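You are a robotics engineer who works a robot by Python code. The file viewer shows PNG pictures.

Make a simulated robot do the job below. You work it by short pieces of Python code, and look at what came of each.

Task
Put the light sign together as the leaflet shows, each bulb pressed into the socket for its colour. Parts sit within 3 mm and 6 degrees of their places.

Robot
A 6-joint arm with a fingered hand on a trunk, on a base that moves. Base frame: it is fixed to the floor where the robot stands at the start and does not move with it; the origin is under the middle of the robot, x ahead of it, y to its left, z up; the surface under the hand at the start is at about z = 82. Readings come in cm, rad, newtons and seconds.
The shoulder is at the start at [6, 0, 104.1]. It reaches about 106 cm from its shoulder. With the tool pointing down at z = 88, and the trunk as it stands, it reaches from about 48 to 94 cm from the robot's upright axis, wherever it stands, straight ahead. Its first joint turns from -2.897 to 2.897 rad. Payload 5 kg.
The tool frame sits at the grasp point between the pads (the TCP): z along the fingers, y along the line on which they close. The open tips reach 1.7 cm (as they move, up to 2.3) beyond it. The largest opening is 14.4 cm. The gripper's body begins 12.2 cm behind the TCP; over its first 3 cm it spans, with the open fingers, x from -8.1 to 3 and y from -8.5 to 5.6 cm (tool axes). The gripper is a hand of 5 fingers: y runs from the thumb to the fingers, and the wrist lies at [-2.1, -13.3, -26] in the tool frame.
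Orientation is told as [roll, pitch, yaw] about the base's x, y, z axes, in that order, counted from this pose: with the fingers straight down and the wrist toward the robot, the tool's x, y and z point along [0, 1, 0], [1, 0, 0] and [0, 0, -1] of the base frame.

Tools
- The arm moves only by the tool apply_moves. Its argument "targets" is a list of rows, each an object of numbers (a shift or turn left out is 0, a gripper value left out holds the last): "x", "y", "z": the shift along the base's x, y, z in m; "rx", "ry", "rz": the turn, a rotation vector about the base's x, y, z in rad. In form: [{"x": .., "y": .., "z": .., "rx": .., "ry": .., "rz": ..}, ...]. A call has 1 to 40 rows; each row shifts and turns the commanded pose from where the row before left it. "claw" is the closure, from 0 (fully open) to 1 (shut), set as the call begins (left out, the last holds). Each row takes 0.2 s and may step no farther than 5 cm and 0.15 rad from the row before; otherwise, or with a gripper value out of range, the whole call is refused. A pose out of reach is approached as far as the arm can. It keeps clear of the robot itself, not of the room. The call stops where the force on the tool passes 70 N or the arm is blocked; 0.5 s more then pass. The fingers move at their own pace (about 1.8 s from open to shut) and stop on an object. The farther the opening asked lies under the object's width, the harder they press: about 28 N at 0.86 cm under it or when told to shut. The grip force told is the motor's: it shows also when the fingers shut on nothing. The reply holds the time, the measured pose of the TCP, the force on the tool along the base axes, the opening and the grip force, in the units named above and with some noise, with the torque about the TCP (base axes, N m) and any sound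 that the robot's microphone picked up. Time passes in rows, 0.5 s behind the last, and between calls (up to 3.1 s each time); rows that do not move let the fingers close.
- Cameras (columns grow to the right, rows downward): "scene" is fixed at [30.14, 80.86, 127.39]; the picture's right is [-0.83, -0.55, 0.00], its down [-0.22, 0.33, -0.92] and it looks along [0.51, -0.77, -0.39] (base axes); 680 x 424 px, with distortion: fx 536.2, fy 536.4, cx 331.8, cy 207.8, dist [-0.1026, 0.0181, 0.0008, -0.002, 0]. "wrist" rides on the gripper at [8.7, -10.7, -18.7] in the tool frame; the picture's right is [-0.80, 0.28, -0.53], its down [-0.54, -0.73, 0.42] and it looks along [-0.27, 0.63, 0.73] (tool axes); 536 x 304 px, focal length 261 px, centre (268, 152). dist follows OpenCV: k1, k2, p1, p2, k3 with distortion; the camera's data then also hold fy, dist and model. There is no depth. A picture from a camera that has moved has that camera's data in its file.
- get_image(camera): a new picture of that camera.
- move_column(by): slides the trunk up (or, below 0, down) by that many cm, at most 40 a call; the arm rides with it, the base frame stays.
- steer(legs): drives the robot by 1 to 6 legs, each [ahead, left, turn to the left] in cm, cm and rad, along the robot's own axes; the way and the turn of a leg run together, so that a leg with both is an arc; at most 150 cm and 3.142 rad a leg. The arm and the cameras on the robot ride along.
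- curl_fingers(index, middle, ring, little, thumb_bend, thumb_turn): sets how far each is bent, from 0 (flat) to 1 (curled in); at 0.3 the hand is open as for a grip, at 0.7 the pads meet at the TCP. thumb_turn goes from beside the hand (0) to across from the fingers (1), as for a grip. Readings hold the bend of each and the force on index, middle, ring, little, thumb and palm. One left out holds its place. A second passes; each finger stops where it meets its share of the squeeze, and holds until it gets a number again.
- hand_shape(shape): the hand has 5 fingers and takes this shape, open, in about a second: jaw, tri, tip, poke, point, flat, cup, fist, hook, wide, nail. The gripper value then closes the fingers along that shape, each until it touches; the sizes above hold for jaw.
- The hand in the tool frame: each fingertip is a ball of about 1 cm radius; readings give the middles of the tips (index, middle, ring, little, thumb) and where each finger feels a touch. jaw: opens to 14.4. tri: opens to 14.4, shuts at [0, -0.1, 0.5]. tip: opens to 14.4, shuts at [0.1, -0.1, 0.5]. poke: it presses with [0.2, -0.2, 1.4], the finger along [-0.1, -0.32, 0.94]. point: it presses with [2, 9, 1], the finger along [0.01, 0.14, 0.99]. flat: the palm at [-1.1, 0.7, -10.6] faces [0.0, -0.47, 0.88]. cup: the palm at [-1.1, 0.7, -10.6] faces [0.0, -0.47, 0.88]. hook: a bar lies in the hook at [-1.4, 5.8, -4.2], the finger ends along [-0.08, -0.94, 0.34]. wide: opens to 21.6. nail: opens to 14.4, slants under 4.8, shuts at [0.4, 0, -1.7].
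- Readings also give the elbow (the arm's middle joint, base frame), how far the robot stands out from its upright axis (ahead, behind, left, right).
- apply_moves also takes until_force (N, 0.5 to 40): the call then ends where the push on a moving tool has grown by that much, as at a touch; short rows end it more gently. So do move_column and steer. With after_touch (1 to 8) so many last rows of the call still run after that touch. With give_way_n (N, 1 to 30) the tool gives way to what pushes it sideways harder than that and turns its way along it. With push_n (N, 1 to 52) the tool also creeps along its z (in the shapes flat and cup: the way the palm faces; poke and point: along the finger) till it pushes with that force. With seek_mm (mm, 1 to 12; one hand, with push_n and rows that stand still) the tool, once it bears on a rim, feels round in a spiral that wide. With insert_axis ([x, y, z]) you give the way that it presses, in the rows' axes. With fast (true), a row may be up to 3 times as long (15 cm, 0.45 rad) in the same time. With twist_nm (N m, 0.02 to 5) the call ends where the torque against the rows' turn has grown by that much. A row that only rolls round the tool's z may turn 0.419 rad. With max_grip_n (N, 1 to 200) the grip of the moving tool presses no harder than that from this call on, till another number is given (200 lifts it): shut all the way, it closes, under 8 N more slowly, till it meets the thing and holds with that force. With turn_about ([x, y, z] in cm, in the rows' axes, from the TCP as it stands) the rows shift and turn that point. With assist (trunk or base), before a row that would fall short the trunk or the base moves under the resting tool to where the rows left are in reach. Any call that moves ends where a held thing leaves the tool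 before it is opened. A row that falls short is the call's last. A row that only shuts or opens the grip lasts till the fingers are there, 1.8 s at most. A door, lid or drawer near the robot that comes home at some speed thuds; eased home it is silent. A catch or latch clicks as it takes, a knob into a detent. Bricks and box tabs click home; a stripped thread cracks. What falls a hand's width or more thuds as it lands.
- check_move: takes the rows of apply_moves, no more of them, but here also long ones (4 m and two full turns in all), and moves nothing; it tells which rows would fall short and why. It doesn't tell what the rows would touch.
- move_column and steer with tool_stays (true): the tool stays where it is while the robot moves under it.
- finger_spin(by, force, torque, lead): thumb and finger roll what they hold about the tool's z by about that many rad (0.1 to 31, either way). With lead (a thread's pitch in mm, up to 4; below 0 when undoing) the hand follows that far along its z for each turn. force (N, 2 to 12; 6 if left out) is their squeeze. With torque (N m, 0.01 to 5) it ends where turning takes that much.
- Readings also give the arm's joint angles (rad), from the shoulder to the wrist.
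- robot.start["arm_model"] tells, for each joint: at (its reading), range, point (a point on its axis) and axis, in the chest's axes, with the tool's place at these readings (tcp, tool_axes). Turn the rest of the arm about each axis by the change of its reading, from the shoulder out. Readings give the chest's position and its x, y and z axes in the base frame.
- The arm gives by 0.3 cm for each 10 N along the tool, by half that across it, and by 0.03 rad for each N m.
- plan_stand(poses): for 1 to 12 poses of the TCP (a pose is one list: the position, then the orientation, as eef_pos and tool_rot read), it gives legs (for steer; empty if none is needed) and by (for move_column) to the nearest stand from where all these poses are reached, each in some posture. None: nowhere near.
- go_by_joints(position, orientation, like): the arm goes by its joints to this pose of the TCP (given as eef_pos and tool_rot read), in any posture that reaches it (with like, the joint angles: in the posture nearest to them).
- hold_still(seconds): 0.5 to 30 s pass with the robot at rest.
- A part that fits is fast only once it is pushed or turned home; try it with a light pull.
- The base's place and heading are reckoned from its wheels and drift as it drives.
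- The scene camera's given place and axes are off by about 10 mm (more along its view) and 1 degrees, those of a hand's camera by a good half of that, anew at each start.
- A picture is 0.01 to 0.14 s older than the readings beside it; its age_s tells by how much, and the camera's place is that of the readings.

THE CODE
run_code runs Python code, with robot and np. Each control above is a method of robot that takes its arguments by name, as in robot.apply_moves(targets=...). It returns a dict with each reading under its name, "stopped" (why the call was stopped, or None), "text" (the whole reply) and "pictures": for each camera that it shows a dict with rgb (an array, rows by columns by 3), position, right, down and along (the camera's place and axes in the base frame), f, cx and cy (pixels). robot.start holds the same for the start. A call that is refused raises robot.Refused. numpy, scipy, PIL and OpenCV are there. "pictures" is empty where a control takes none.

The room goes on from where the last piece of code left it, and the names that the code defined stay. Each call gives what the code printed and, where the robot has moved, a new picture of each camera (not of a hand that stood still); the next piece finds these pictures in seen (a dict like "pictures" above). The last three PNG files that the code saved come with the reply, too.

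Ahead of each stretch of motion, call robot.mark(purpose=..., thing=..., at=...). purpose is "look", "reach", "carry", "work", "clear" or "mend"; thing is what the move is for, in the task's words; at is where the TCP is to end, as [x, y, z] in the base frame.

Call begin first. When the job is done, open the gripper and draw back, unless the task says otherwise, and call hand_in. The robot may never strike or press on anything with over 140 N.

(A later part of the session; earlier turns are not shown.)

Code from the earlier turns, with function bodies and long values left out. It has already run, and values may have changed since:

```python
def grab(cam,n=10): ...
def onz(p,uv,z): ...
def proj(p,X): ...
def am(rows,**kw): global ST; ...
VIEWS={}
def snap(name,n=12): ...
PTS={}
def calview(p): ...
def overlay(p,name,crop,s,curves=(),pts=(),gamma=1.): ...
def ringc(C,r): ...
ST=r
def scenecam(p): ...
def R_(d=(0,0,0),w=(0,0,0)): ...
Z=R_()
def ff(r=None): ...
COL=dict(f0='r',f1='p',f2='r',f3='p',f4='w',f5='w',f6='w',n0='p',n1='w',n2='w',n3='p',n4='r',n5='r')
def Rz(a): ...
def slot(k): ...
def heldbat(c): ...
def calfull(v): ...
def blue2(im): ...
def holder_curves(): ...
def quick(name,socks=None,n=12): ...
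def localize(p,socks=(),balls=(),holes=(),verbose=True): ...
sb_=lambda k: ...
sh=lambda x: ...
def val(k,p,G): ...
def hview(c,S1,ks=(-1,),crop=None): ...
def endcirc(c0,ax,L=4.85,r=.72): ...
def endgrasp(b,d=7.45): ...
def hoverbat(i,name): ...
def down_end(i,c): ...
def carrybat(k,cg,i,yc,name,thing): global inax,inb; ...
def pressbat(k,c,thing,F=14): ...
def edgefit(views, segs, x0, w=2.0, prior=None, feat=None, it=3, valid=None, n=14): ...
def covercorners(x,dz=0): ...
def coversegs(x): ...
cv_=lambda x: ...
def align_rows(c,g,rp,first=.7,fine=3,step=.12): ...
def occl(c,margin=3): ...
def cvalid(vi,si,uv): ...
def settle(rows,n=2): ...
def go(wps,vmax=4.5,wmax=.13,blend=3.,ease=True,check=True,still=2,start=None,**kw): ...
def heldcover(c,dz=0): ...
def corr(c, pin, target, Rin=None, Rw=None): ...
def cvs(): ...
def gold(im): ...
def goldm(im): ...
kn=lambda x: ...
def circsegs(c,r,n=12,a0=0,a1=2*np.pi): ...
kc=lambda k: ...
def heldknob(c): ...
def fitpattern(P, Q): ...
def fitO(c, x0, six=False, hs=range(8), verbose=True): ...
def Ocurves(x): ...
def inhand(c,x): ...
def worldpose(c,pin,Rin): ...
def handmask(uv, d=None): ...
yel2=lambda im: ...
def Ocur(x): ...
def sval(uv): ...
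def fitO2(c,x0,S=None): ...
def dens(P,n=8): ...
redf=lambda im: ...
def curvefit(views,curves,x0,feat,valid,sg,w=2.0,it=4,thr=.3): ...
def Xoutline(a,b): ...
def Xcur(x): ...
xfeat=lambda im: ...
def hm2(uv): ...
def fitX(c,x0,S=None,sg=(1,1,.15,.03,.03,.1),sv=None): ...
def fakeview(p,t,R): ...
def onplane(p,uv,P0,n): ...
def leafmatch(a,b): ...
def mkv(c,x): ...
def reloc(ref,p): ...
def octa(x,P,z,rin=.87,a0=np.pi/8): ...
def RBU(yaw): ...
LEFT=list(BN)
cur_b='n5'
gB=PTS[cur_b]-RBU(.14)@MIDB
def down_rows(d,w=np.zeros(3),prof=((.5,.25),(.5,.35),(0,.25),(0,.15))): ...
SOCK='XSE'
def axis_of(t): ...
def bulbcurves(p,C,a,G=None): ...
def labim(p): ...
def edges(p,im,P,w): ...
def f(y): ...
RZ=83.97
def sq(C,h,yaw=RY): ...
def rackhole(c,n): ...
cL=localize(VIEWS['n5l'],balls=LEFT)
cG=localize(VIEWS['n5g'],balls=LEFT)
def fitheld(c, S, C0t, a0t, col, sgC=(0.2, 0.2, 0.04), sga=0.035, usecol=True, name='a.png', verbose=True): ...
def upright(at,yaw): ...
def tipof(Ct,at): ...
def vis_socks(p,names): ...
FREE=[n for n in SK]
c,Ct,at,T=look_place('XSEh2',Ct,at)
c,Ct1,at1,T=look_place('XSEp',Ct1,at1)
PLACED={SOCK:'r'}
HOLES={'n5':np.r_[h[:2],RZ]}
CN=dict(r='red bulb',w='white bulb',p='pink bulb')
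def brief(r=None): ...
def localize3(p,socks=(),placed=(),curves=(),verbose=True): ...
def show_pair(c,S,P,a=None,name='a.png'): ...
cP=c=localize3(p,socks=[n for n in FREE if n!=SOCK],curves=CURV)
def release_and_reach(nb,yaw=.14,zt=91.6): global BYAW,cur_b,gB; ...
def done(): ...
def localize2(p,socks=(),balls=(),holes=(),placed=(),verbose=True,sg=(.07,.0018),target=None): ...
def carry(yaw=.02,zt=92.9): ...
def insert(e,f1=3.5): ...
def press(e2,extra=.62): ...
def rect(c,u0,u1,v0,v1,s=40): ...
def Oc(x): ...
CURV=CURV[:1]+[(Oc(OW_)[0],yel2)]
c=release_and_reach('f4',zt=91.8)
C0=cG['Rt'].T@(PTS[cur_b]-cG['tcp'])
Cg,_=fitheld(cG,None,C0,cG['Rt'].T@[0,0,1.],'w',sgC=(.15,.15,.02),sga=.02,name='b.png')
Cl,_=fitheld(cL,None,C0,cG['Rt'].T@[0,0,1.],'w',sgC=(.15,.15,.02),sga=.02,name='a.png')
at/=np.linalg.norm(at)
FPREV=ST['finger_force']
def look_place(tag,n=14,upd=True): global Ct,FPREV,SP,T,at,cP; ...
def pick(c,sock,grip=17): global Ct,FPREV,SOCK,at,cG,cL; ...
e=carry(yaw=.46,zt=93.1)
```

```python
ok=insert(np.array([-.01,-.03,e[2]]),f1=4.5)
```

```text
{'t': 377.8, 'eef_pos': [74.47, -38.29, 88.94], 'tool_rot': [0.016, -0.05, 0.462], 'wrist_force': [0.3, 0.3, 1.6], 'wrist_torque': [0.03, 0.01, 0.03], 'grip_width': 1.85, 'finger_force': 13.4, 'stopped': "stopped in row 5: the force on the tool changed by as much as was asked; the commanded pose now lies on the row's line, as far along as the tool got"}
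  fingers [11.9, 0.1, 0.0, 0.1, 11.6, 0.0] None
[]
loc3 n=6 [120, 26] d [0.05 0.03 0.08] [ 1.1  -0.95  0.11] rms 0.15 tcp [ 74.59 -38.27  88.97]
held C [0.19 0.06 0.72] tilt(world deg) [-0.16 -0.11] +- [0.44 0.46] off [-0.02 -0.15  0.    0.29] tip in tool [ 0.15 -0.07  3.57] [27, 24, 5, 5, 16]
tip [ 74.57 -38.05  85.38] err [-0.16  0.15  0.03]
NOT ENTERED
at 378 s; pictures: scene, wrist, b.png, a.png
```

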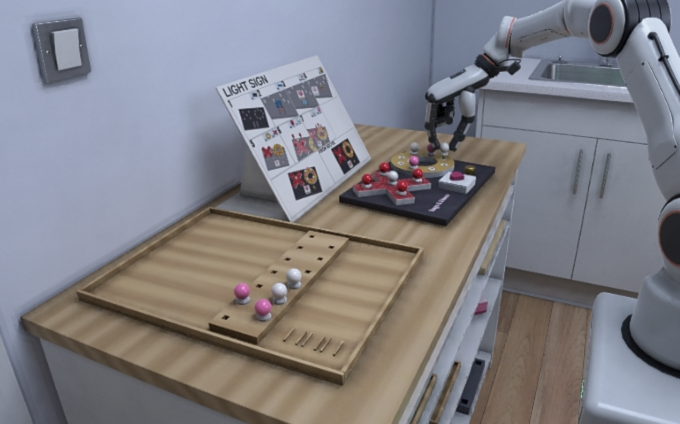

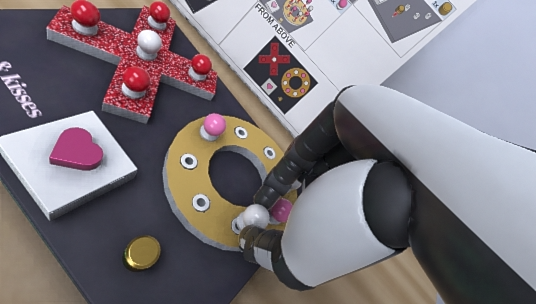

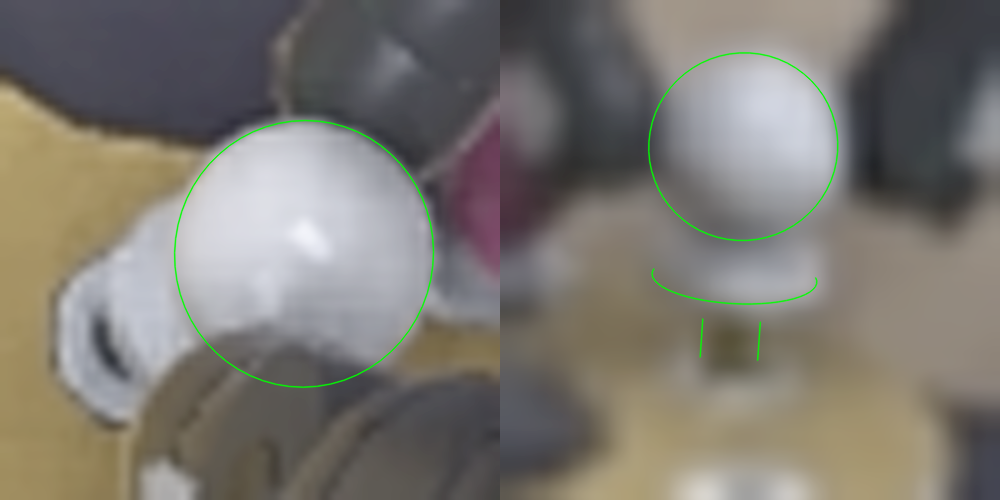

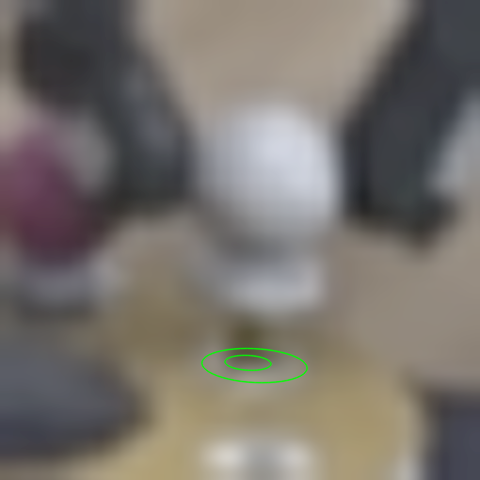

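```python
r=am([R_([-.07,.06,.1]),R_([-.06,.06,0]),Z,Z]);brief()
e=look_place(SOCK+'d2')
```

```text
{'t': 378.6, 'eef_pos': [74.43, -38.2, 89.04], 'tool_rot': [0.016, -0.05, 0.462], 'wrist_force': [0.2, -0.3, -0.4], 'wrist_torque': [-0.02, 0.0, 0.02], 'grip_width': 1.77, 'finger_force': 8.0, 'stopped': None}
  fingers [7.2, 0.0, 0.0, 0.0, 7.3, 0.0] None
loc3 n=6 [119, 26] d [0.08 0.03 0.04] [ 0.07 -0.49 -0.81] rms 0.15 tcp [ 74.51 -38.12  89.09]
held C [0.2  0.04 0.75] tilt(world deg) [-0.17 -0.11] +- [0.44 0.46] off [-0.22  0.03  0.    0.25] tip in tool [ 0.16 -0.1   3.59] [27, 24, 5, 5, 16]
tip [ 74.49 -37.9   85.5 ] err [-0.08  0.   -0.09]
at 379 s; pictures: scene, wrist, b.png, a.png
```

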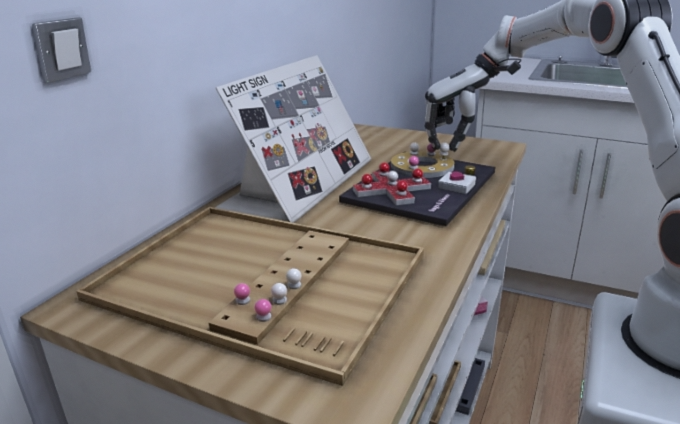

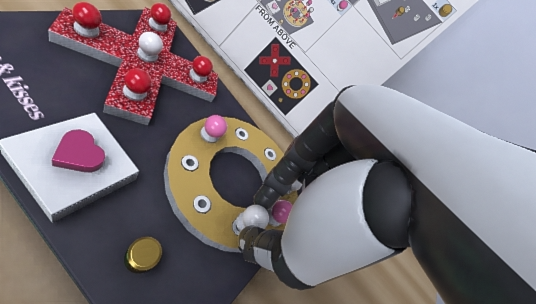

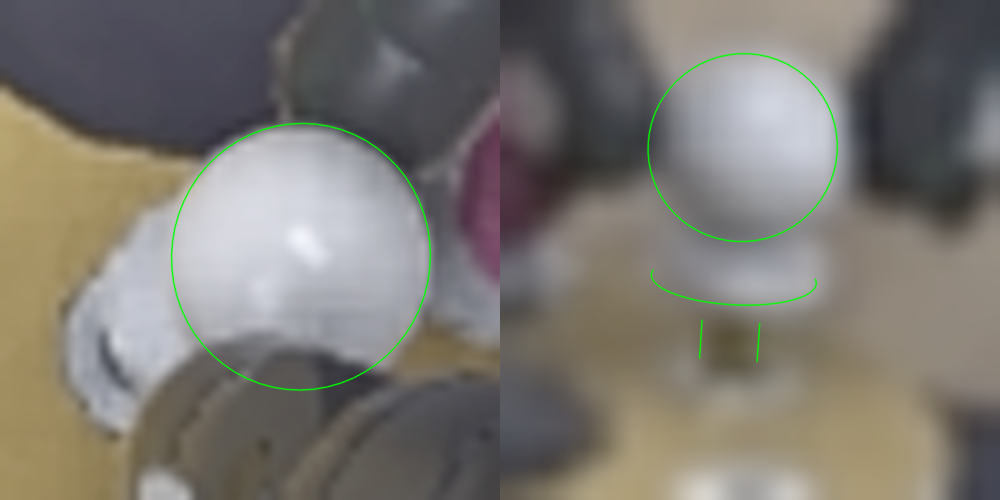

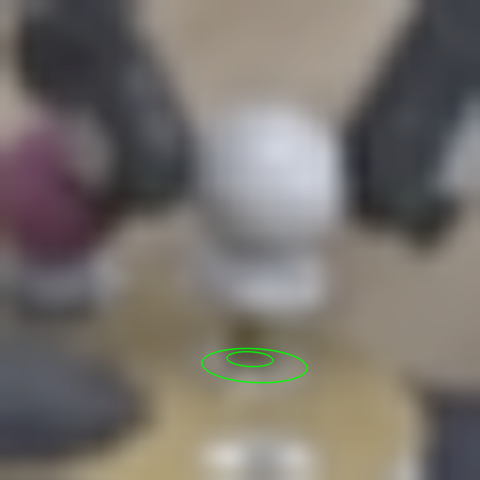

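```python
r=am([R_([-.11,.02,-.02])]+[R_([0,0,-.16])]*4+[Z],until_force=4.5);brief()
e2=look_place(SOCK+'d3',upd=False)
if e2[2]>.3: ok=press(e2)
```

```text
{'t': 380.2, 'eef_pos': [74.3, -38.11, 88.33], 'tool_rot': [0.016, -0.051, 0.463], 'wrist_force': [-0.2, 0.7, 3.5], 'wrist_torque': [-0.01, -0.03, -0.03], 'grip_width': 1.82, 'finger_force': 17.9, 'stopped': None}
  fingers [15.4, 0.0, 0.0, 0.0, 13.8, 0.0] None
loc3 n=5 [117, 24] d [ 0.09 -0.03  0.11] [ 1.37 -0.44 -1.08] rms 0.16 tcp [ 74.43 -38.11  88.48]
held C [0.21 0.05 0.74] tilt(world deg) [-0.16 -0.1 ] +- [0.45 0.46] off [-0.01 -0.18  0.    0.14] tip in tool [ 0.17 -0.09  3.59] [27, 22, 3, 5, 15]
tip [ 74.42 -37.86  84.89] err [-0.01 -0.03  0.53]
{'t': 381.8, 'eef_pos': [74.3, -38.11, 87.67], 'tool_rot': [0.013, -0.055, 0.463], 'wrist_force': [1.0, -1.3, 12.1], 'wrist_torque': [0.04, -0.03, -0.01], 'grip_width': 1.83, 'finger_force': 17.1, 'stopped': None}
  fingers [19.7, 0.1, 0.0, 0.0, 18.3, 0.0] snap
loc3 n=5 [115, 24] d [0.08 0.03 0.1 ] [ 1.56 -0.15 -0.71] rms 0.15 tcp [ 74.42 -38.08  87.81]
seat in tool [0.16 0.04 0.71] held [0.21 0.05 0.75]
SNAPPED
at 382 s; pictures: scene, wrist, b.png, a.png
```

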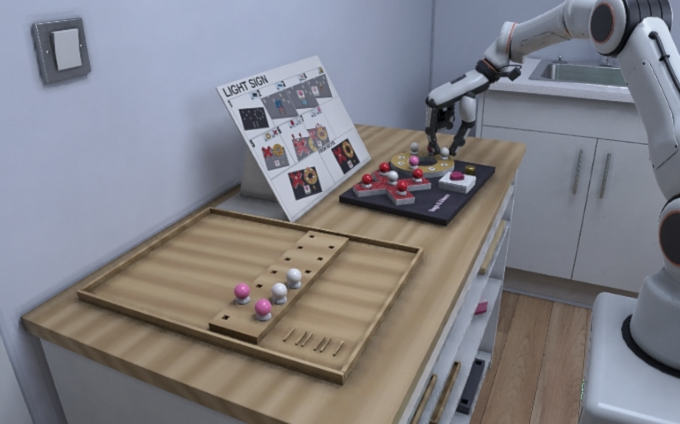

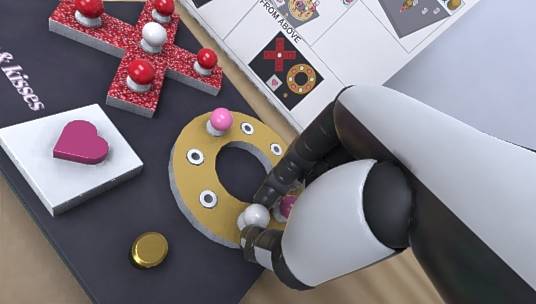

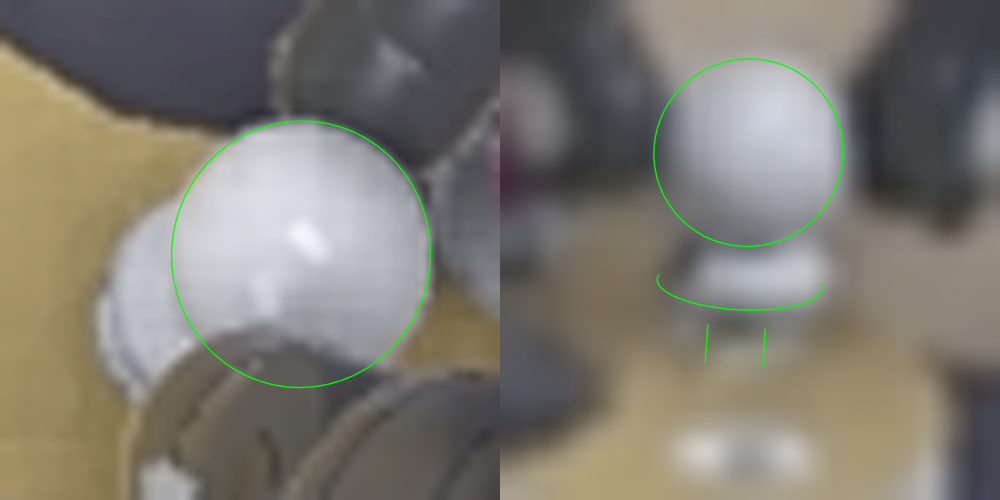

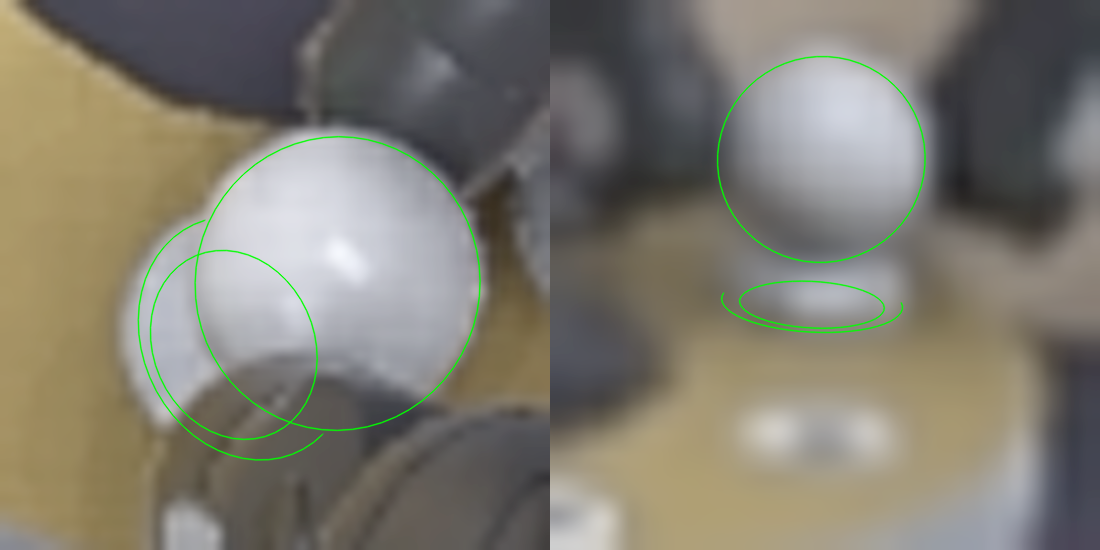

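```python
c=release_and_reach('n2',zt=91.8)
pick(c,'ONW')
```

```text
{'t': 383.1, 'eef_pos': [74.23, -38.11, 89.65], 'tool_rot': [0.016, -0.052, 0.462], 'wrist_force': [-0.2, 0.3, -1.0], 'wrist_torque': [-0.03, 0.0, -0.02], 'grip_width': 3.94, 'finger_force': 0.1, 'stopped': None}
{'t': 387.6, 'eef_pos': [73.57, 25.19, 88.98], 'tool_rot': [0.004, -0.036, 0.144], 'wrist_force': [-0.4, -0.2, 0.3], 'wrist_torque': [0.03, 0.02, 0.0], 'grip_width': 3.96, 'finger_force': 0.0, 'stopped': None}
  fingers [0.0, 0.1, 0.0, 0.0, 0.0, 0.0] None
loc n=5 d [ 0.02 -0.01  0.04] [ 0.42 -0.2   0.16] rms 0.06 tcp [73.54 25.12 89.05]
to go [-0.21  0.07 -2.68]
{'t': 389.1, 'eef_pos': [73.04, 25.26, 86.24], 'tool_rot': [0.003, -0.036, 0.144], 'wrist_force': [-0.6, -0.7, 0.5], 'wrist_torque': [0.0, 0.0, 0.02], 'grip_width': 3.96, 'finger_force': 0.0, 'stopped': None}
loc n=5 d [ 0.02 -0.04  0.07] [ 0.5  -0.18  0.21] rms 0.11 tcp [73.16 25.21 86.32]
trim [ 0.17 -0.02  0.05]
{'t': 390.5, 'eef_pos': [73.37, 25.3, 86.48], 'tool_rot': [0.003, -0.036, 0.144], 'wrist_force': [0.5, -0.1, 0.2], 'wrist_torque': [0.02, -0.02, 0.01], 'grip_width': 2.14, 'finger_force': 17.2, 'stopped': None}
  fingers [9.3, 0.0, 0.1, 0.0, 9.6, 0.1] None
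loc n=5 d [-0.06 -0.04 -0.02] [0.05 0.01 0.69] rms 0.08 tcp [73.36 25.27 86.46]
bulb in tool [-0.01 -0.03  0.82]
held C [0.03 0.01 0.81] tilt(world deg) [ 0.09 -0.38] +- [1.06 0.97] off [0.   0.   0.17 0.  ] tip in tool [ 0.04 -0.1   3.66] [27, 11]
{'t': 392.0, 'eef_pos': [73.27, 24.53, 91.95], 'tool_rot': [0.003, -0.037, 0.142], 'wrist_force': [-0.1, 0.7, -0.2], 'wrist_torque': [0.04, -0.01, 0.01], 'grip_width': 1.88, 'finger_force': 16.8, 'stopped': None}
  fingers [13.4, 0.0, 0.0, 0.0, 13.6, 0.0] None
loc n=5 d [ 0.03 -0.03  0.06] [ 0.46 -0.46  0.29] rms 0.09 tcp [73.33 24.42 92.15]
held C [ 0.08 -0.1   0.82] tilt(world deg) [-1.41  1.06] +- [0.94 0.99] off [ 0.03  0.31 -0.52  0.02] tip in tool [ 0.   -0.15  3.67] [27, 13, 25, 5, 5, 16]
tip by grip [ 0.03 -0.22  3.67] by fit [ 0.   -0.2   3.67] tilt deg [0. 1.]
at 392 s; pictures: scene, wrist, b.png, a.png
```

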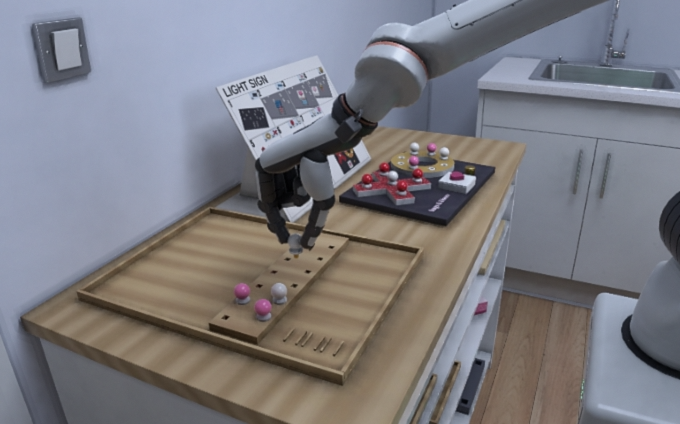

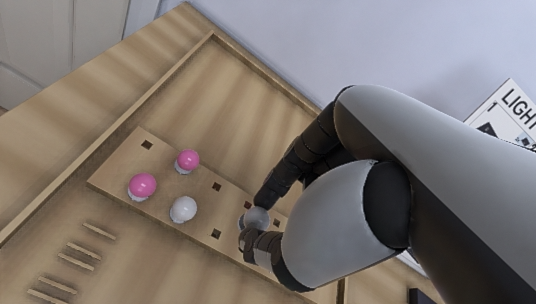

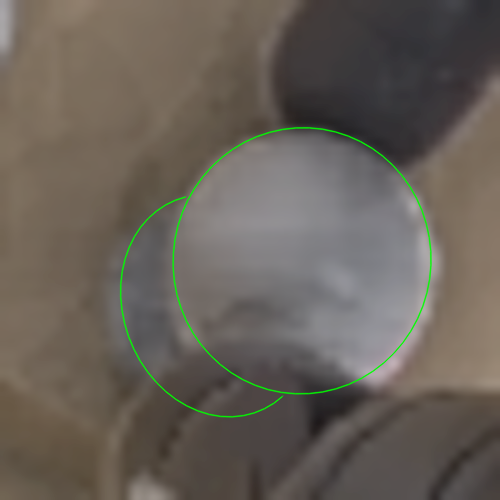

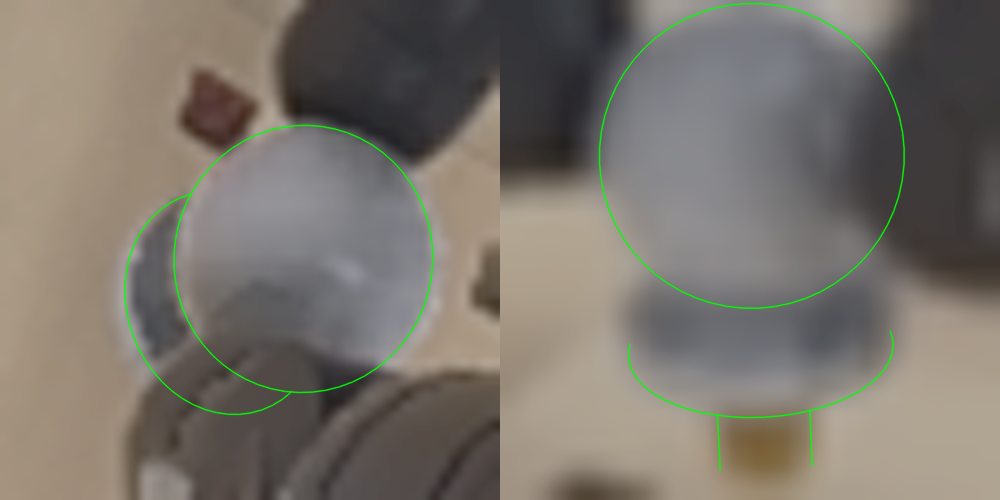

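```python
e=carry(yaw=.46,zt=93.2)
```

```text
{'t': 396.1, 'eef_pos': [82.48, -30.1, 89.88], 'tool_rot': [0.016, -0.041, 0.45], 'wrist_force': [-0.4, -0.3, 0.5], 'wrist_torque': [-0.04, 0.02, 0.02], 'grip_width': 1.88, 'finger_force': 17.2, 'stopped': None}
  fingers [13.2, 0.0, 0.0, 0.0, 13.3, 0.0] None
loc3 n=3 [106, 12] d [-0.01  0.03  0.06] [ 0.41  0.54 -0.71] rms 0.13 tcp [ 82.44 -30.08  89.94]
held C [ 0.02 -0.03  0.79] tilt(world deg) [-0.18  0.16] +- [0.44 0.45] off [ 0.29 -0.33  0.   -0.19] tip in tool [-0.04 -0.14  3.63] [27, 24, 5, 5, 14]
tip [ 82.39 -30.05  86.27] err [-0.25  0.25 -0.85]
{'t': 397.0, 'eef_pos': [82.18, -29.82, 89.2], 'tool_rot': [0.016, -0.041, 0.452], 'wrist_force': [-0.4, 0.0, 0.0], 'wrist_torque': [0.02, 0.02, 0.01], 'grip_width': 1.88, 'finger_force': 16.8, 'stopped': None}
  fingers [13.2, 0.1, 0.0, 0.0, 13.3, 0.0] None
loc3 n=3 [109, 12] d [ 0.03 -0.03  0.03] [ 0.06  0.34 -1.24] rms 0.11 tcp [ 82.28 -29.83  89.29]
held C [ 0.01 -0.02  0.8 ] tilt(world deg) [-0.28  0.1 ] +- [0.44 0.45] off [-0.14 -0.13  0.    0.29] tip in tool [-0.05 -0.13  3.65] [27, 24, 5, 5, 14]
tip [ 82.25 -29.81  85.62] err [-0.11  0.01 -0.2 ]
{'t': 397.8, 'eef_pos': [82.14, -29.89, 89.08], 'tool_rot': [0.016, -0.041, 0.452], 'wrist_force': [-0.4, 0.6, -0.9], 'wrist_torque': [-0.03, 0.0, 0.0], 'grip_width': 1.88, 'finger_force': 17.5, 'stopped': None}
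  fingers [13.2, 0.0, 0.0, 0.0, 13.2, 0.0] None
loc3 n=3 [107, 11] d [0.01 0.12 0.01] [ 0.16  0.39 -0.98] rms 0.12 tcp [ 82.14 -29.77  89.1 ]
held C [ 0.01 -0.03  0.8 ] tilt(world deg) [-0.11  0.17] +- [0.44 0.45] off [-0.02 -0.15  0.    0.09] tip in tool [-0.05 -0.14  3.65] [26, 25, 5, 5, 16]
tip [ 82.11 -29.74  85.43] err [ 0.03 -0.06 -0.01]
at 398 s; pictures: scene, wrist, b.png, a.png
```

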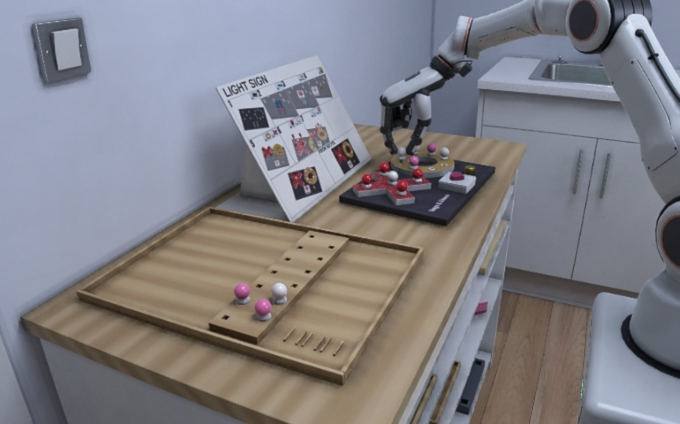

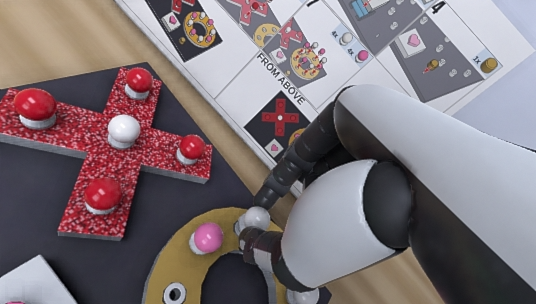

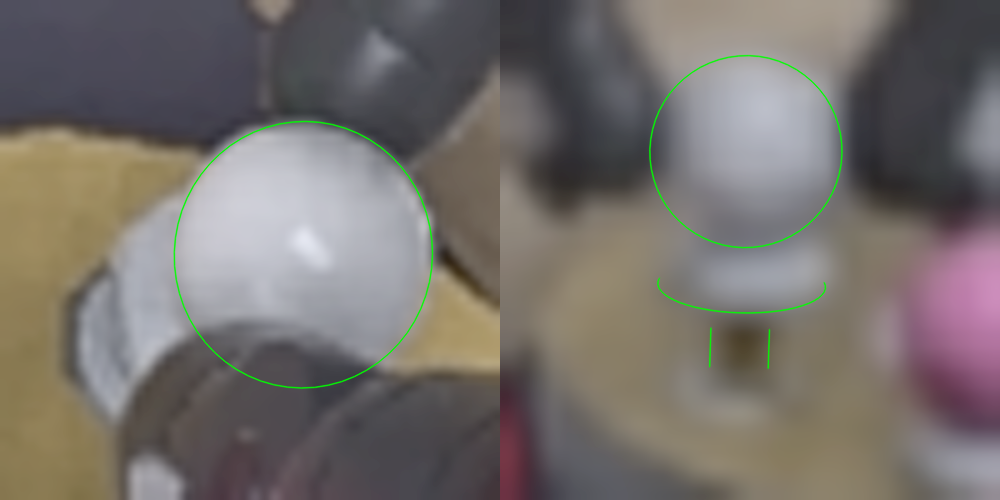

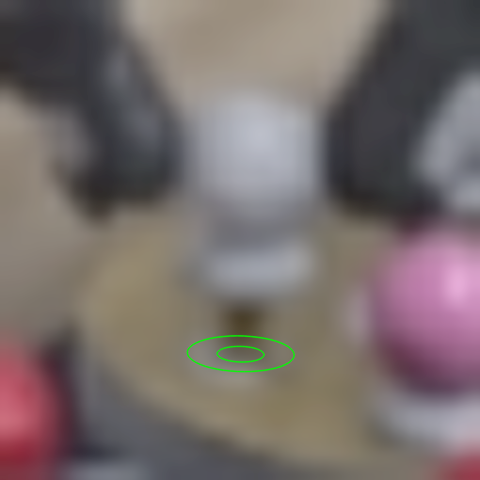

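```python
ok=insert(np.array([.03,-.04,e[2]-.05]),f1=4.5)
```

```text
{'t': 399.2, 'eef_pos': [82.07, -29.72, 88.56], 'tool_rot': [0.016, -0.041, 0.452], 'wrist_force': [-0.3, -1.3, 2.0], 'wrist_torque': [0.03, 0.01, -0.01], 'grip_width': 1.87, 'finger_force': 7.9, 'stopped': None}
  fingers [6.4, 0.1, 0.0, 0.0, 6.9, 0.0] None
[]
loc3 n=3 [110, 11] d [ 0.1  -0.03  0.09] [ 0.29  0.46 -0.43] rms 0.13 tcp [ 82.17 -29.76  88.72]
held C [0.   0.01 0.79] tilt(world deg) [-0.15  0.12] +- [0.44 0.45] off [ 0.12  0.03 -0.    0.21] tip in tool [-0.05 -0.1   3.63] [28, 24, 3, 4, 16]
tip [ 82.2  -29.73  85.05] err [-0.06 -0.07  0.37]
{'t': 401.0, 'eef_pos': [82.15, -29.74, 87.72], 'tool_rot': [0.013, -0.045, 0.451], 'wrist_force': [-1.0, 0.6, 12.4], 'wrist_torque': [0.01, 0.01, 0.07], 'grip_width': 1.88, 'finger_force': 16.7, 'stopped': None}
  fingers [17.1, 0.1, 0.0, 0.0, 18.0, 0.0] snap
loc3 n=3 [108, 11] d [ 0.04 -0.03  0.11] [ 0.67  0.52 -0.14] rms 0.15 tcp [ 82.17 -29.83  87.82]
seat in tool [ 0.03 -0.04  0.71] held [0.01 0.   0.82]
SNAPPED
at 401 s; pictures: scene, wrist, b.png, a.png
```

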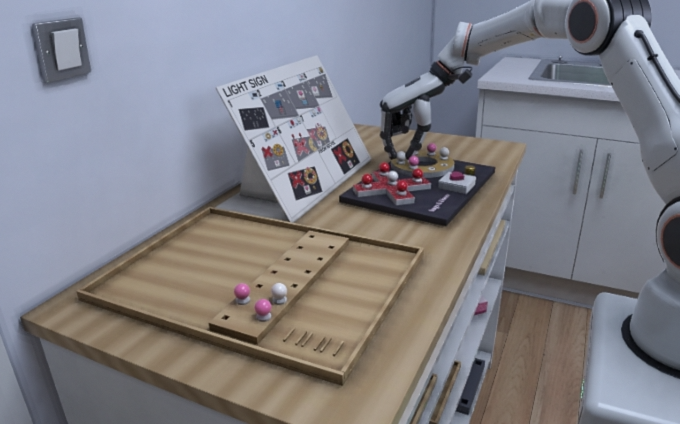

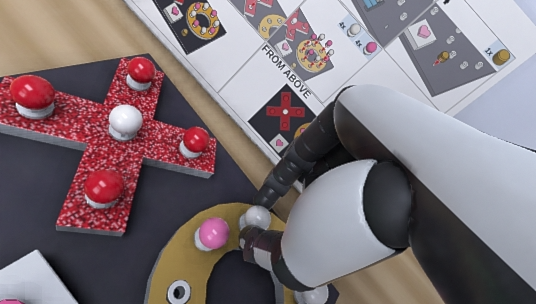

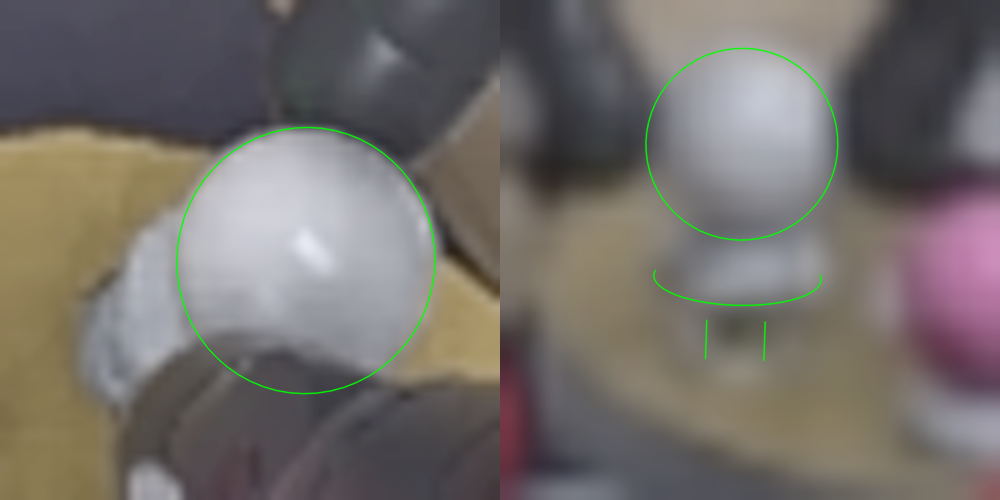

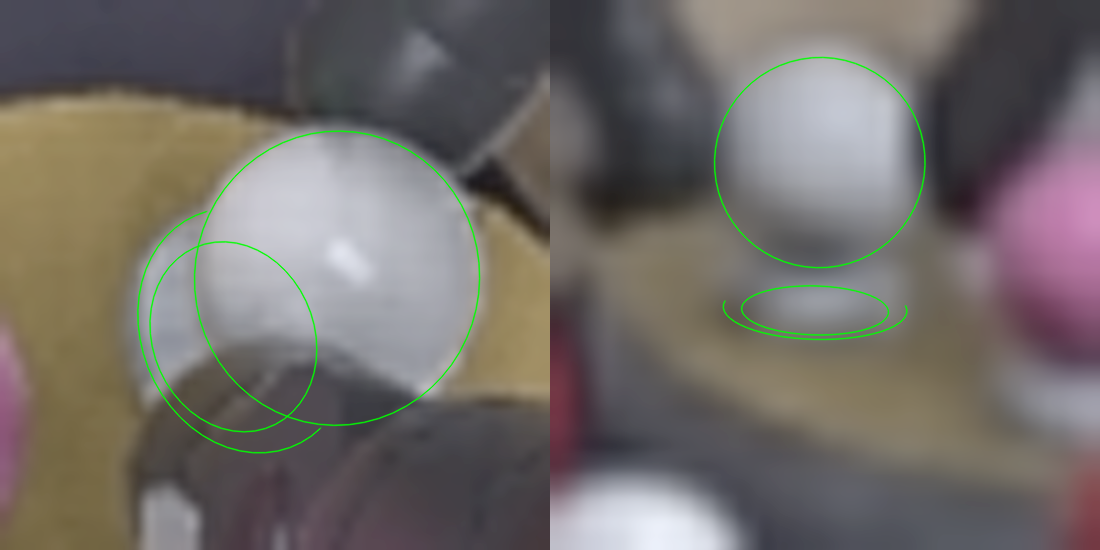

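```python
c=release_and_reach('n1',zt=91.8)
pick(c,'OSW')
```

```text
{'t': 402.3, 'eef_pos': [82.24, -29.87, 89.73], 'tool_rot': [0.013, -0.041, 0.451], 'wrist_force': [-0.1, 0.1, 0.1], 'wrist_torque': [0.03, 0.0, -0.01], 'grip_width': 3.72, 'finger_force': 0.0, 'stopped': None}
{'t': 406.6, 'eef_pos': [72.78, 29.55, 88.73], 'tool_rot': [0.006, -0.044, 0.141], 'wrist_force': [1.0, 0.7, 0.6], 'wrist_torque': [0.01, -0.02, -0.01], 'grip_width': 3.74, 'finger_force': 0.0, 'stopped': None}
  fingers [0.0, 0.1, 0.1, 0.1, 0.0, 0.0] None
loc n=3 d [-0.03  0.05  0.  ] [ 0.25 -0.32 -0.42] rms 0.09 tcp [72.78 29.63 88.75]
to go [-0.05  0.02 -2.38]
{'t': 408.3, 'eef_pos': [72.63, 29.67, 86.41], 'tool_rot': [0.005, -0.042, 0.143], 'wrist_force': [0.8, 0.1, 0.5], 'wrist_torque': [0.02, 0.0, 0.02], 'grip_width': 3.74, 'finger_force': 0.0, 'stopped': None}
loc n=3 d [ 0.02 -0.06  0.05] [ 0.08 -0.41 -0.53] rms 0.06 tcp [72.6  29.59 86.47]
trim [ 0.13  0.06 -0.09]
{'t': 409.8, 'eef_pos': [72.72, 29.64, 86.55], 'tool_rot': [0.005, -0.042, 0.143], 'wrist_force': [0.0, -0.6, 0.3], 'wrist_torque': [0.0, 0.0, -0.01], 'grip_width': 1.73, 'finger_force': 17.1, 'stopped': None}
  fingers [15.3, 0.1, 0.0, 0.1, 14.7, 0.1] None
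loc n=3 d [-0.05 -0.04 -0.06] [-0.12  0.04  0.17] rms 0.10 tcp [72.72 29.59 86.49]
bulb in tool [0.12 0.01 0.84]
held C [0.19 0.01 0.84] tilt(world deg) [0.22 0.1 ] +- [1.07 0.98] off [0.   0.   0.03 0.  ] tip in tool [ 0.17 -0.12  3.68] [27, 11]
{'t': 411.2, 'eef_pos': [72.91, 28.96, 91.82], 'tool_rot': [0.006, -0.042, 0.144], 'wrist_force': [-0.4, -0.1, -0.2], 'wrist_torque': [0.01, -0.03, -0.02], 'grip_width': 1.67, 'finger_force': 17.6, 'stopped': None}
  fingers [15.2, 0.0, 0.0, 0.0, 14.9, 0.1] None
loc n=3 d [-0.01 -0.06  0.06] [ 0.13 -0.58 -0.18] rms 0.14 tcp [72.87 28.88 92.01]
held C [ 0.23 -0.04  0.83] tilt(world deg) [-0.71  1.1 ] +- [1.01 0.98] off [ 0.01  0.23 -0.45 -0.11] tip in tool [ 0.15 -0.14  3.68] [28, 13, 23, 5, 4, 13]
tip by grip [ 0.15 -0.15  3.69] by fit [ 0.15 -0.19  3.68] tilt deg [-0.14  1.31]
at 411 s; pictures: scene, wrist, b.png, a.png
```

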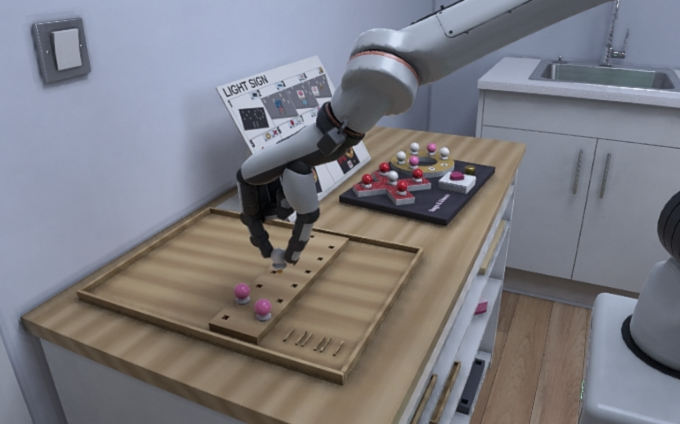

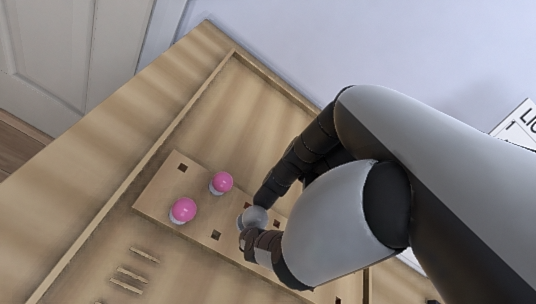

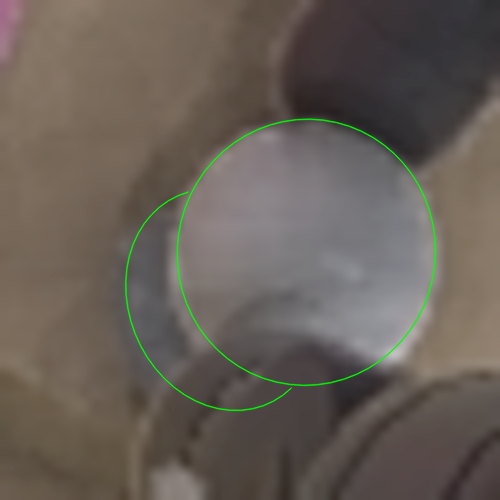

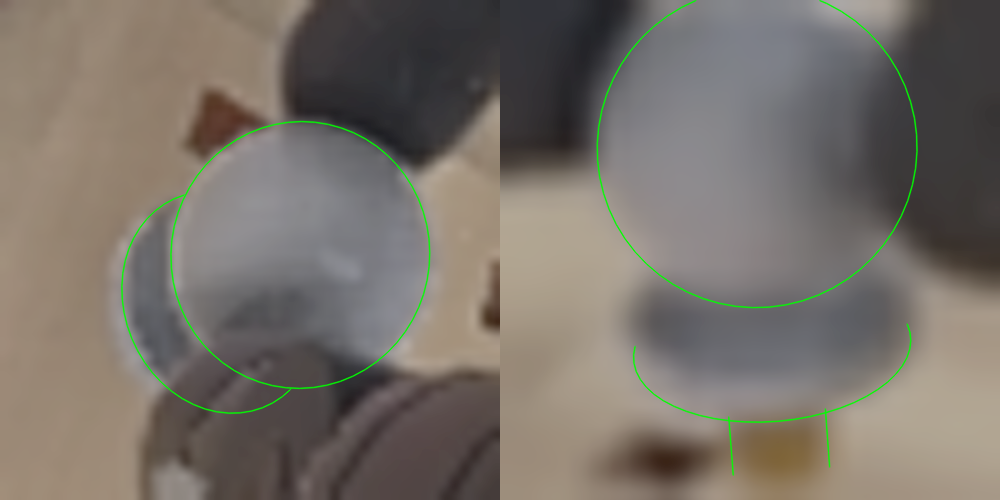

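```python
qa=calview(VIEWS['OSEh2']);qb=calview(VIEWS['OEh3'])
for z in (85.6,85.9,86.2): print(z,onz(qa,np.array([[139.,173.]]),z),onz(qb,np.array([[52.5,266.]]),z))
Rp=upright(at,-.42);t=PTS['OSW']+[0,0,1.7]-Rp@Ct
print('nail closed',t+Rp@[.3,-2.6,1.75],'open',t+Rp@[.3,-3.5,1.75])
```

```text
85.6 [ 69.5  -28.79  85.6 ] [ 69.46 -28.74  85.6 ]
85.9 [ 69.39 -28.88  85.9 ] [ 69.41 -28.78  85.9 ]
86.2 [ 69.27 -28.97  86.2 ] [ 69.37 -28.82  86.2 ]
nail closed [ 71.97 -28.87  86.09] open [ 71.15 -28.5   86.06]
at 411 s; pictures: none, as the robot has not moved
```

```python
e=carry(yaw=-.42,zt=93.2)
```

```text
{'t': 415.7, 'eef_pos': [73.79, -30.13, 90.3], 'tool_rot': [0.026, -0.038, -0.42], 'wrist_force': [0.1, -0.2, -0.4], 'wrist_torque': [0.01, 0.03, 0.0], 'grip_width': 1.68, 'finger_force': 16.5, 'stopped': None}
  fingers [14.9, 0.0, 0.0, 0.0, 14.5, 0.0] None
loc3 n=3 [94, 21] d [0.11 0.07 0.  ] [ 0.32 -0.46 -1.04] rms 0.20 tcp [ 73.94 -30.07  90.33]
held C [0.35 0.   0.84] tilt(world deg) [0.31 0.04] +- [0.44 0.46] off [-0.17 -0.03  0.   -0.2 ] tip in tool [ 0.27 -0.12  3.69] [20, 19, 4, 4, 12]
tip [ 74.1  -29.76  86.66] err [ 0.13 -0.22 -1.24]
{'t': 416.6, 'eef_pos': [74.07, -30.28, 89.15], 'tool_rot': [0.026, -0.038, -0.42], 'wrist_force': [-0.5, 0.8, 0.4], 'wrist_torque': [0.02, 0.01, -0.04], 'grip_width': 1.68, 'finger_force': 16.6, 'stopped': None}
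  fingers [15.8, 0.0, 0.1, 0.0, 14.8, 0.0] None
loc3 n=3 [90, 20] d [0.02 0.03 0.05] [ 0.25 -0.41 -0.89] rms 0.18 tcp [ 74.08 -30.33  89.28]
held C [0.35 0.04 0.82] tilt(world deg) [0.35 0.04] +- [0.44 0.46] off [-0.42 -0.19  0.   -0.11] tip in tool [ 0.27 -0.09  3.67] [27, 22, 5, 5, 16]
tip [ 74.26 -30.02  85.61] err [-0.02  0.03 -0.19]
at 417 s; pictures: scene, wrist, b.png, a.png
```

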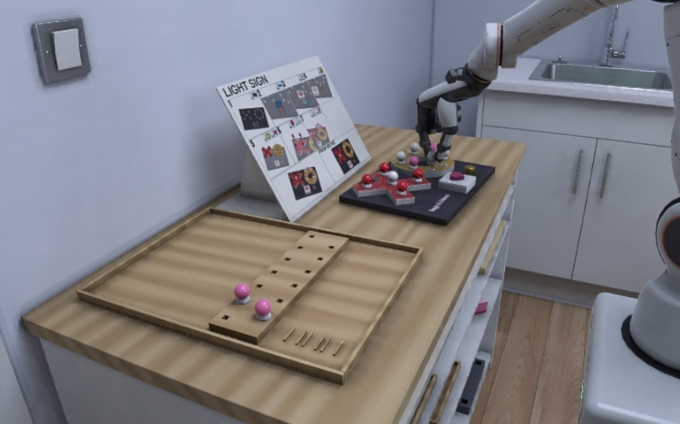

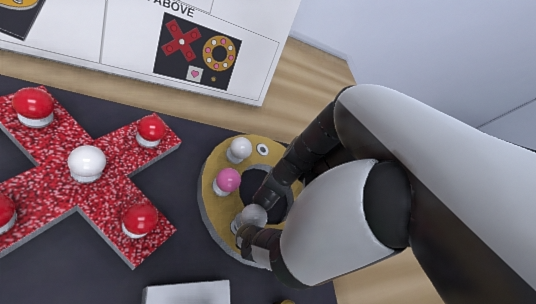

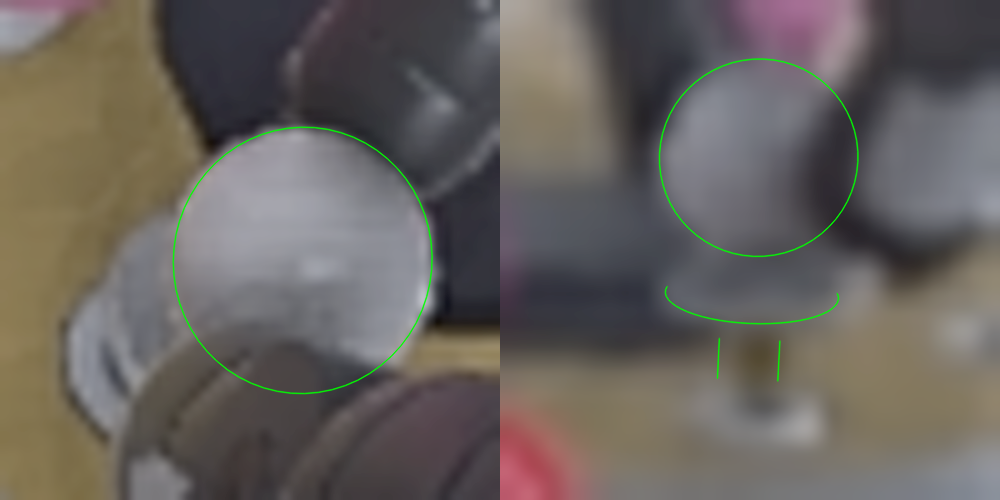

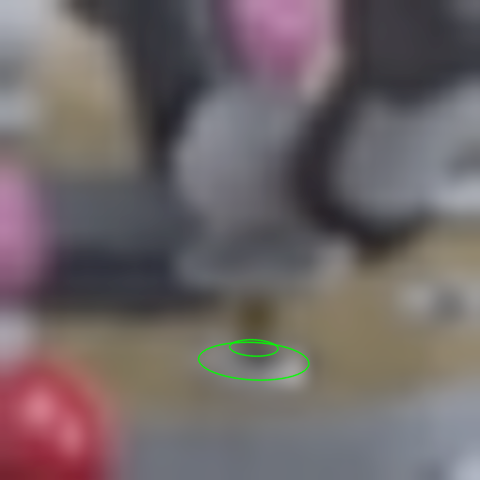

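```python
ff();ok=insert(np.array([-.02,.02,e[2]-.03]),f1=4.5)
```

```text
{'bend': [0.65, 1.0, 1.0, 1.0, 0.65, 1.0], 'finger forces': [15.8, 0.0, 0.1, 0.0, 14.8, 0.0], 'fingertips': [[0.12, 1.85, 0.59], [-1.2, -0.29, -8.35], [-3.48, -0.59, -9.35], [-5.23, -0.91, -10.06], [0.24, -1.96, 0.41]], 'touch': [[0.25, 1.13, 0.65], None, None, None, [0.54, -1.27, 0.79]]}
EXTRA ['mean force: [-0.35, -0.12, -0.31]', 'touch: [[0.25, 1.13, 0.65], -, -, -, [0.54, -1.27, 0.79]]']
{'t': 418.1, 'eef_pos': [73.97, -30.29, 88.9], 'tool_rot': [0.026, -0.038, -0.42], 'wrist_force': [-0.9, -0.4, 0.6], 'wrist_torque': [0.01, 0.01, -0.01], 'grip_width': 1.82, 'finger_force': 16.7, 'stopped': "stopped in row 5: the force on the tool changed by as much as was asked; the commanded pose now lies on the row's line, as far along as the tool got"}
  fingers [16.1, 0.0, 0.1, 0.0, 15.6, 0.0] None
[]
loc3 n=3 [89, 20] d [ 0.02 -0.04  0.02] [ 0.02 -0.19 -0.84] rms 0.15 tcp [ 74.   -30.35  88.97]
held C [ 0.26 -0.01  0.81] tilt(world deg) [0.37 0.04] +- [0.44 0.46] off [-0.22 -0.22  0.    0.1 ] tip in tool [ 0.17 -0.13  3.66] [27, 23, 5, 5, 15]
tip [ 74.15 -30.06  85.29] err [0.09 0.08 0.13]
NOT ENTERED
at 418 s; pictures: scene, wrist, b.png, a.png
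```

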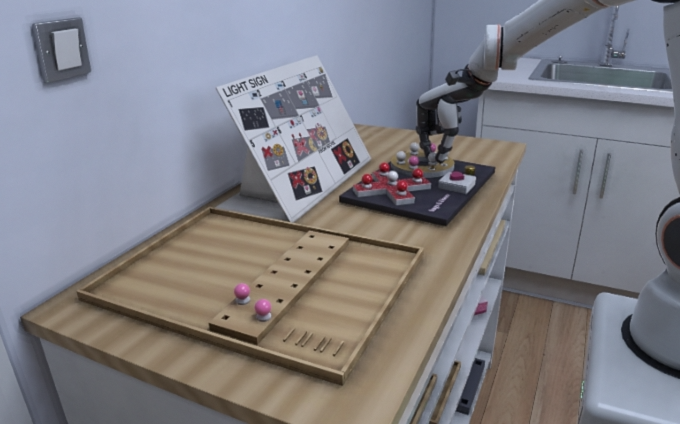

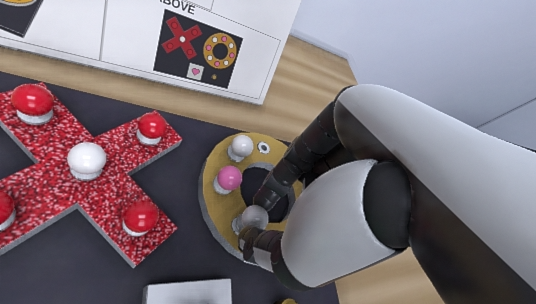

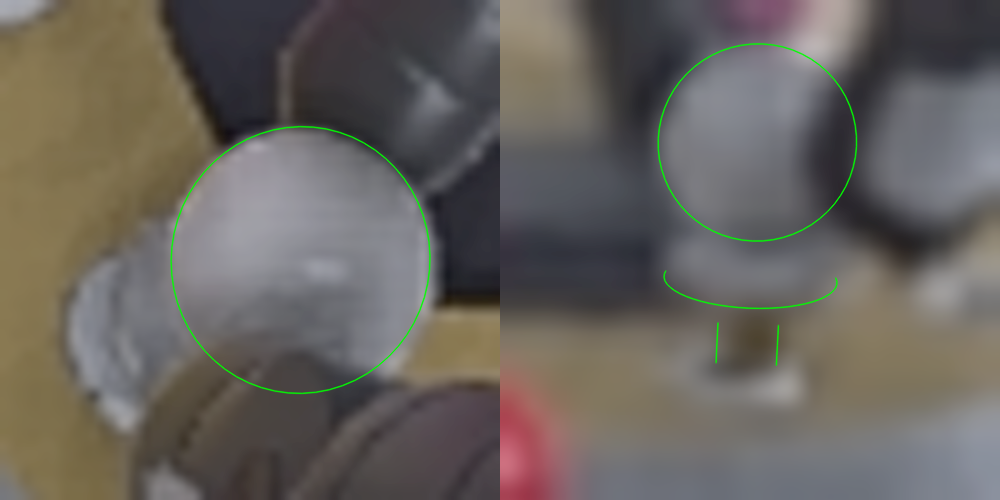

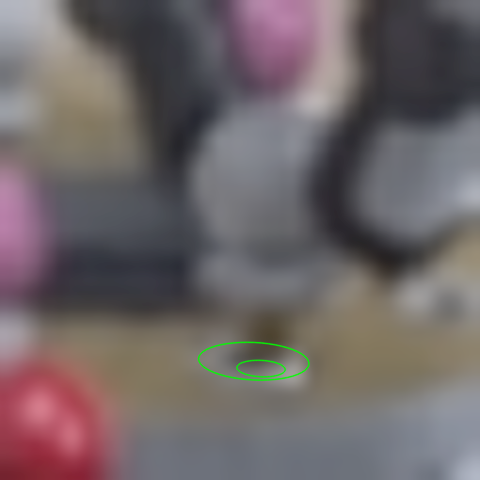

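```python
Ct=np.array([.26,-.01,.82])
r=am([R_([.07,.055,.06]),R_([.07,.055,0]),Z]+[R_([0,0,-.15])]*3+[Z],until_force=4.5);brief()
e2=look_place(SOCK+'d2',upd=False)
if e2[2]>.3: ok=press(e2)
```

```text
{'t': 419.8, 'eef_pos': [74.23, -30.29, 88.88], 'tool_rot': [0.026, -0.038, -0.42], 'wrist_force': [-0.4, 0.9, 0.2], 'wrist_torque': [0.01, -0.02, 0.02], 'grip_width': 1.81, 'finger_force': 16.8, 'stopped': "stopped in row 6: the force on the tool changed by as much as was asked; the commanded pose now lies on the row's line, as far along as the tool got"}
  fingers [15.7, 0.1, 0.0, 0.0, 15.4, 0.0] None
loc3 n=3 [90, 20] d [-0.01 -0.    0.01] [ 0.14 -0.29 -0.79] rms 0.17 tcp [ 74.17 -30.27  88.92]
held C [ 0.23 -0.02  0.8 ] tilt(world deg) [0.49 0.11] +- [0.44 0.45] off [ 0.03 -0.05 -0.    0.08] tip in tool [ 0.14 -0.15  3.65] [28, 23, 5, 5, 16]
tip [ 74.28 -30.03  85.25] err [-0.04  0.05  0.16]
at 420 s; pictures: scene, wrist, b.png, a.png
```

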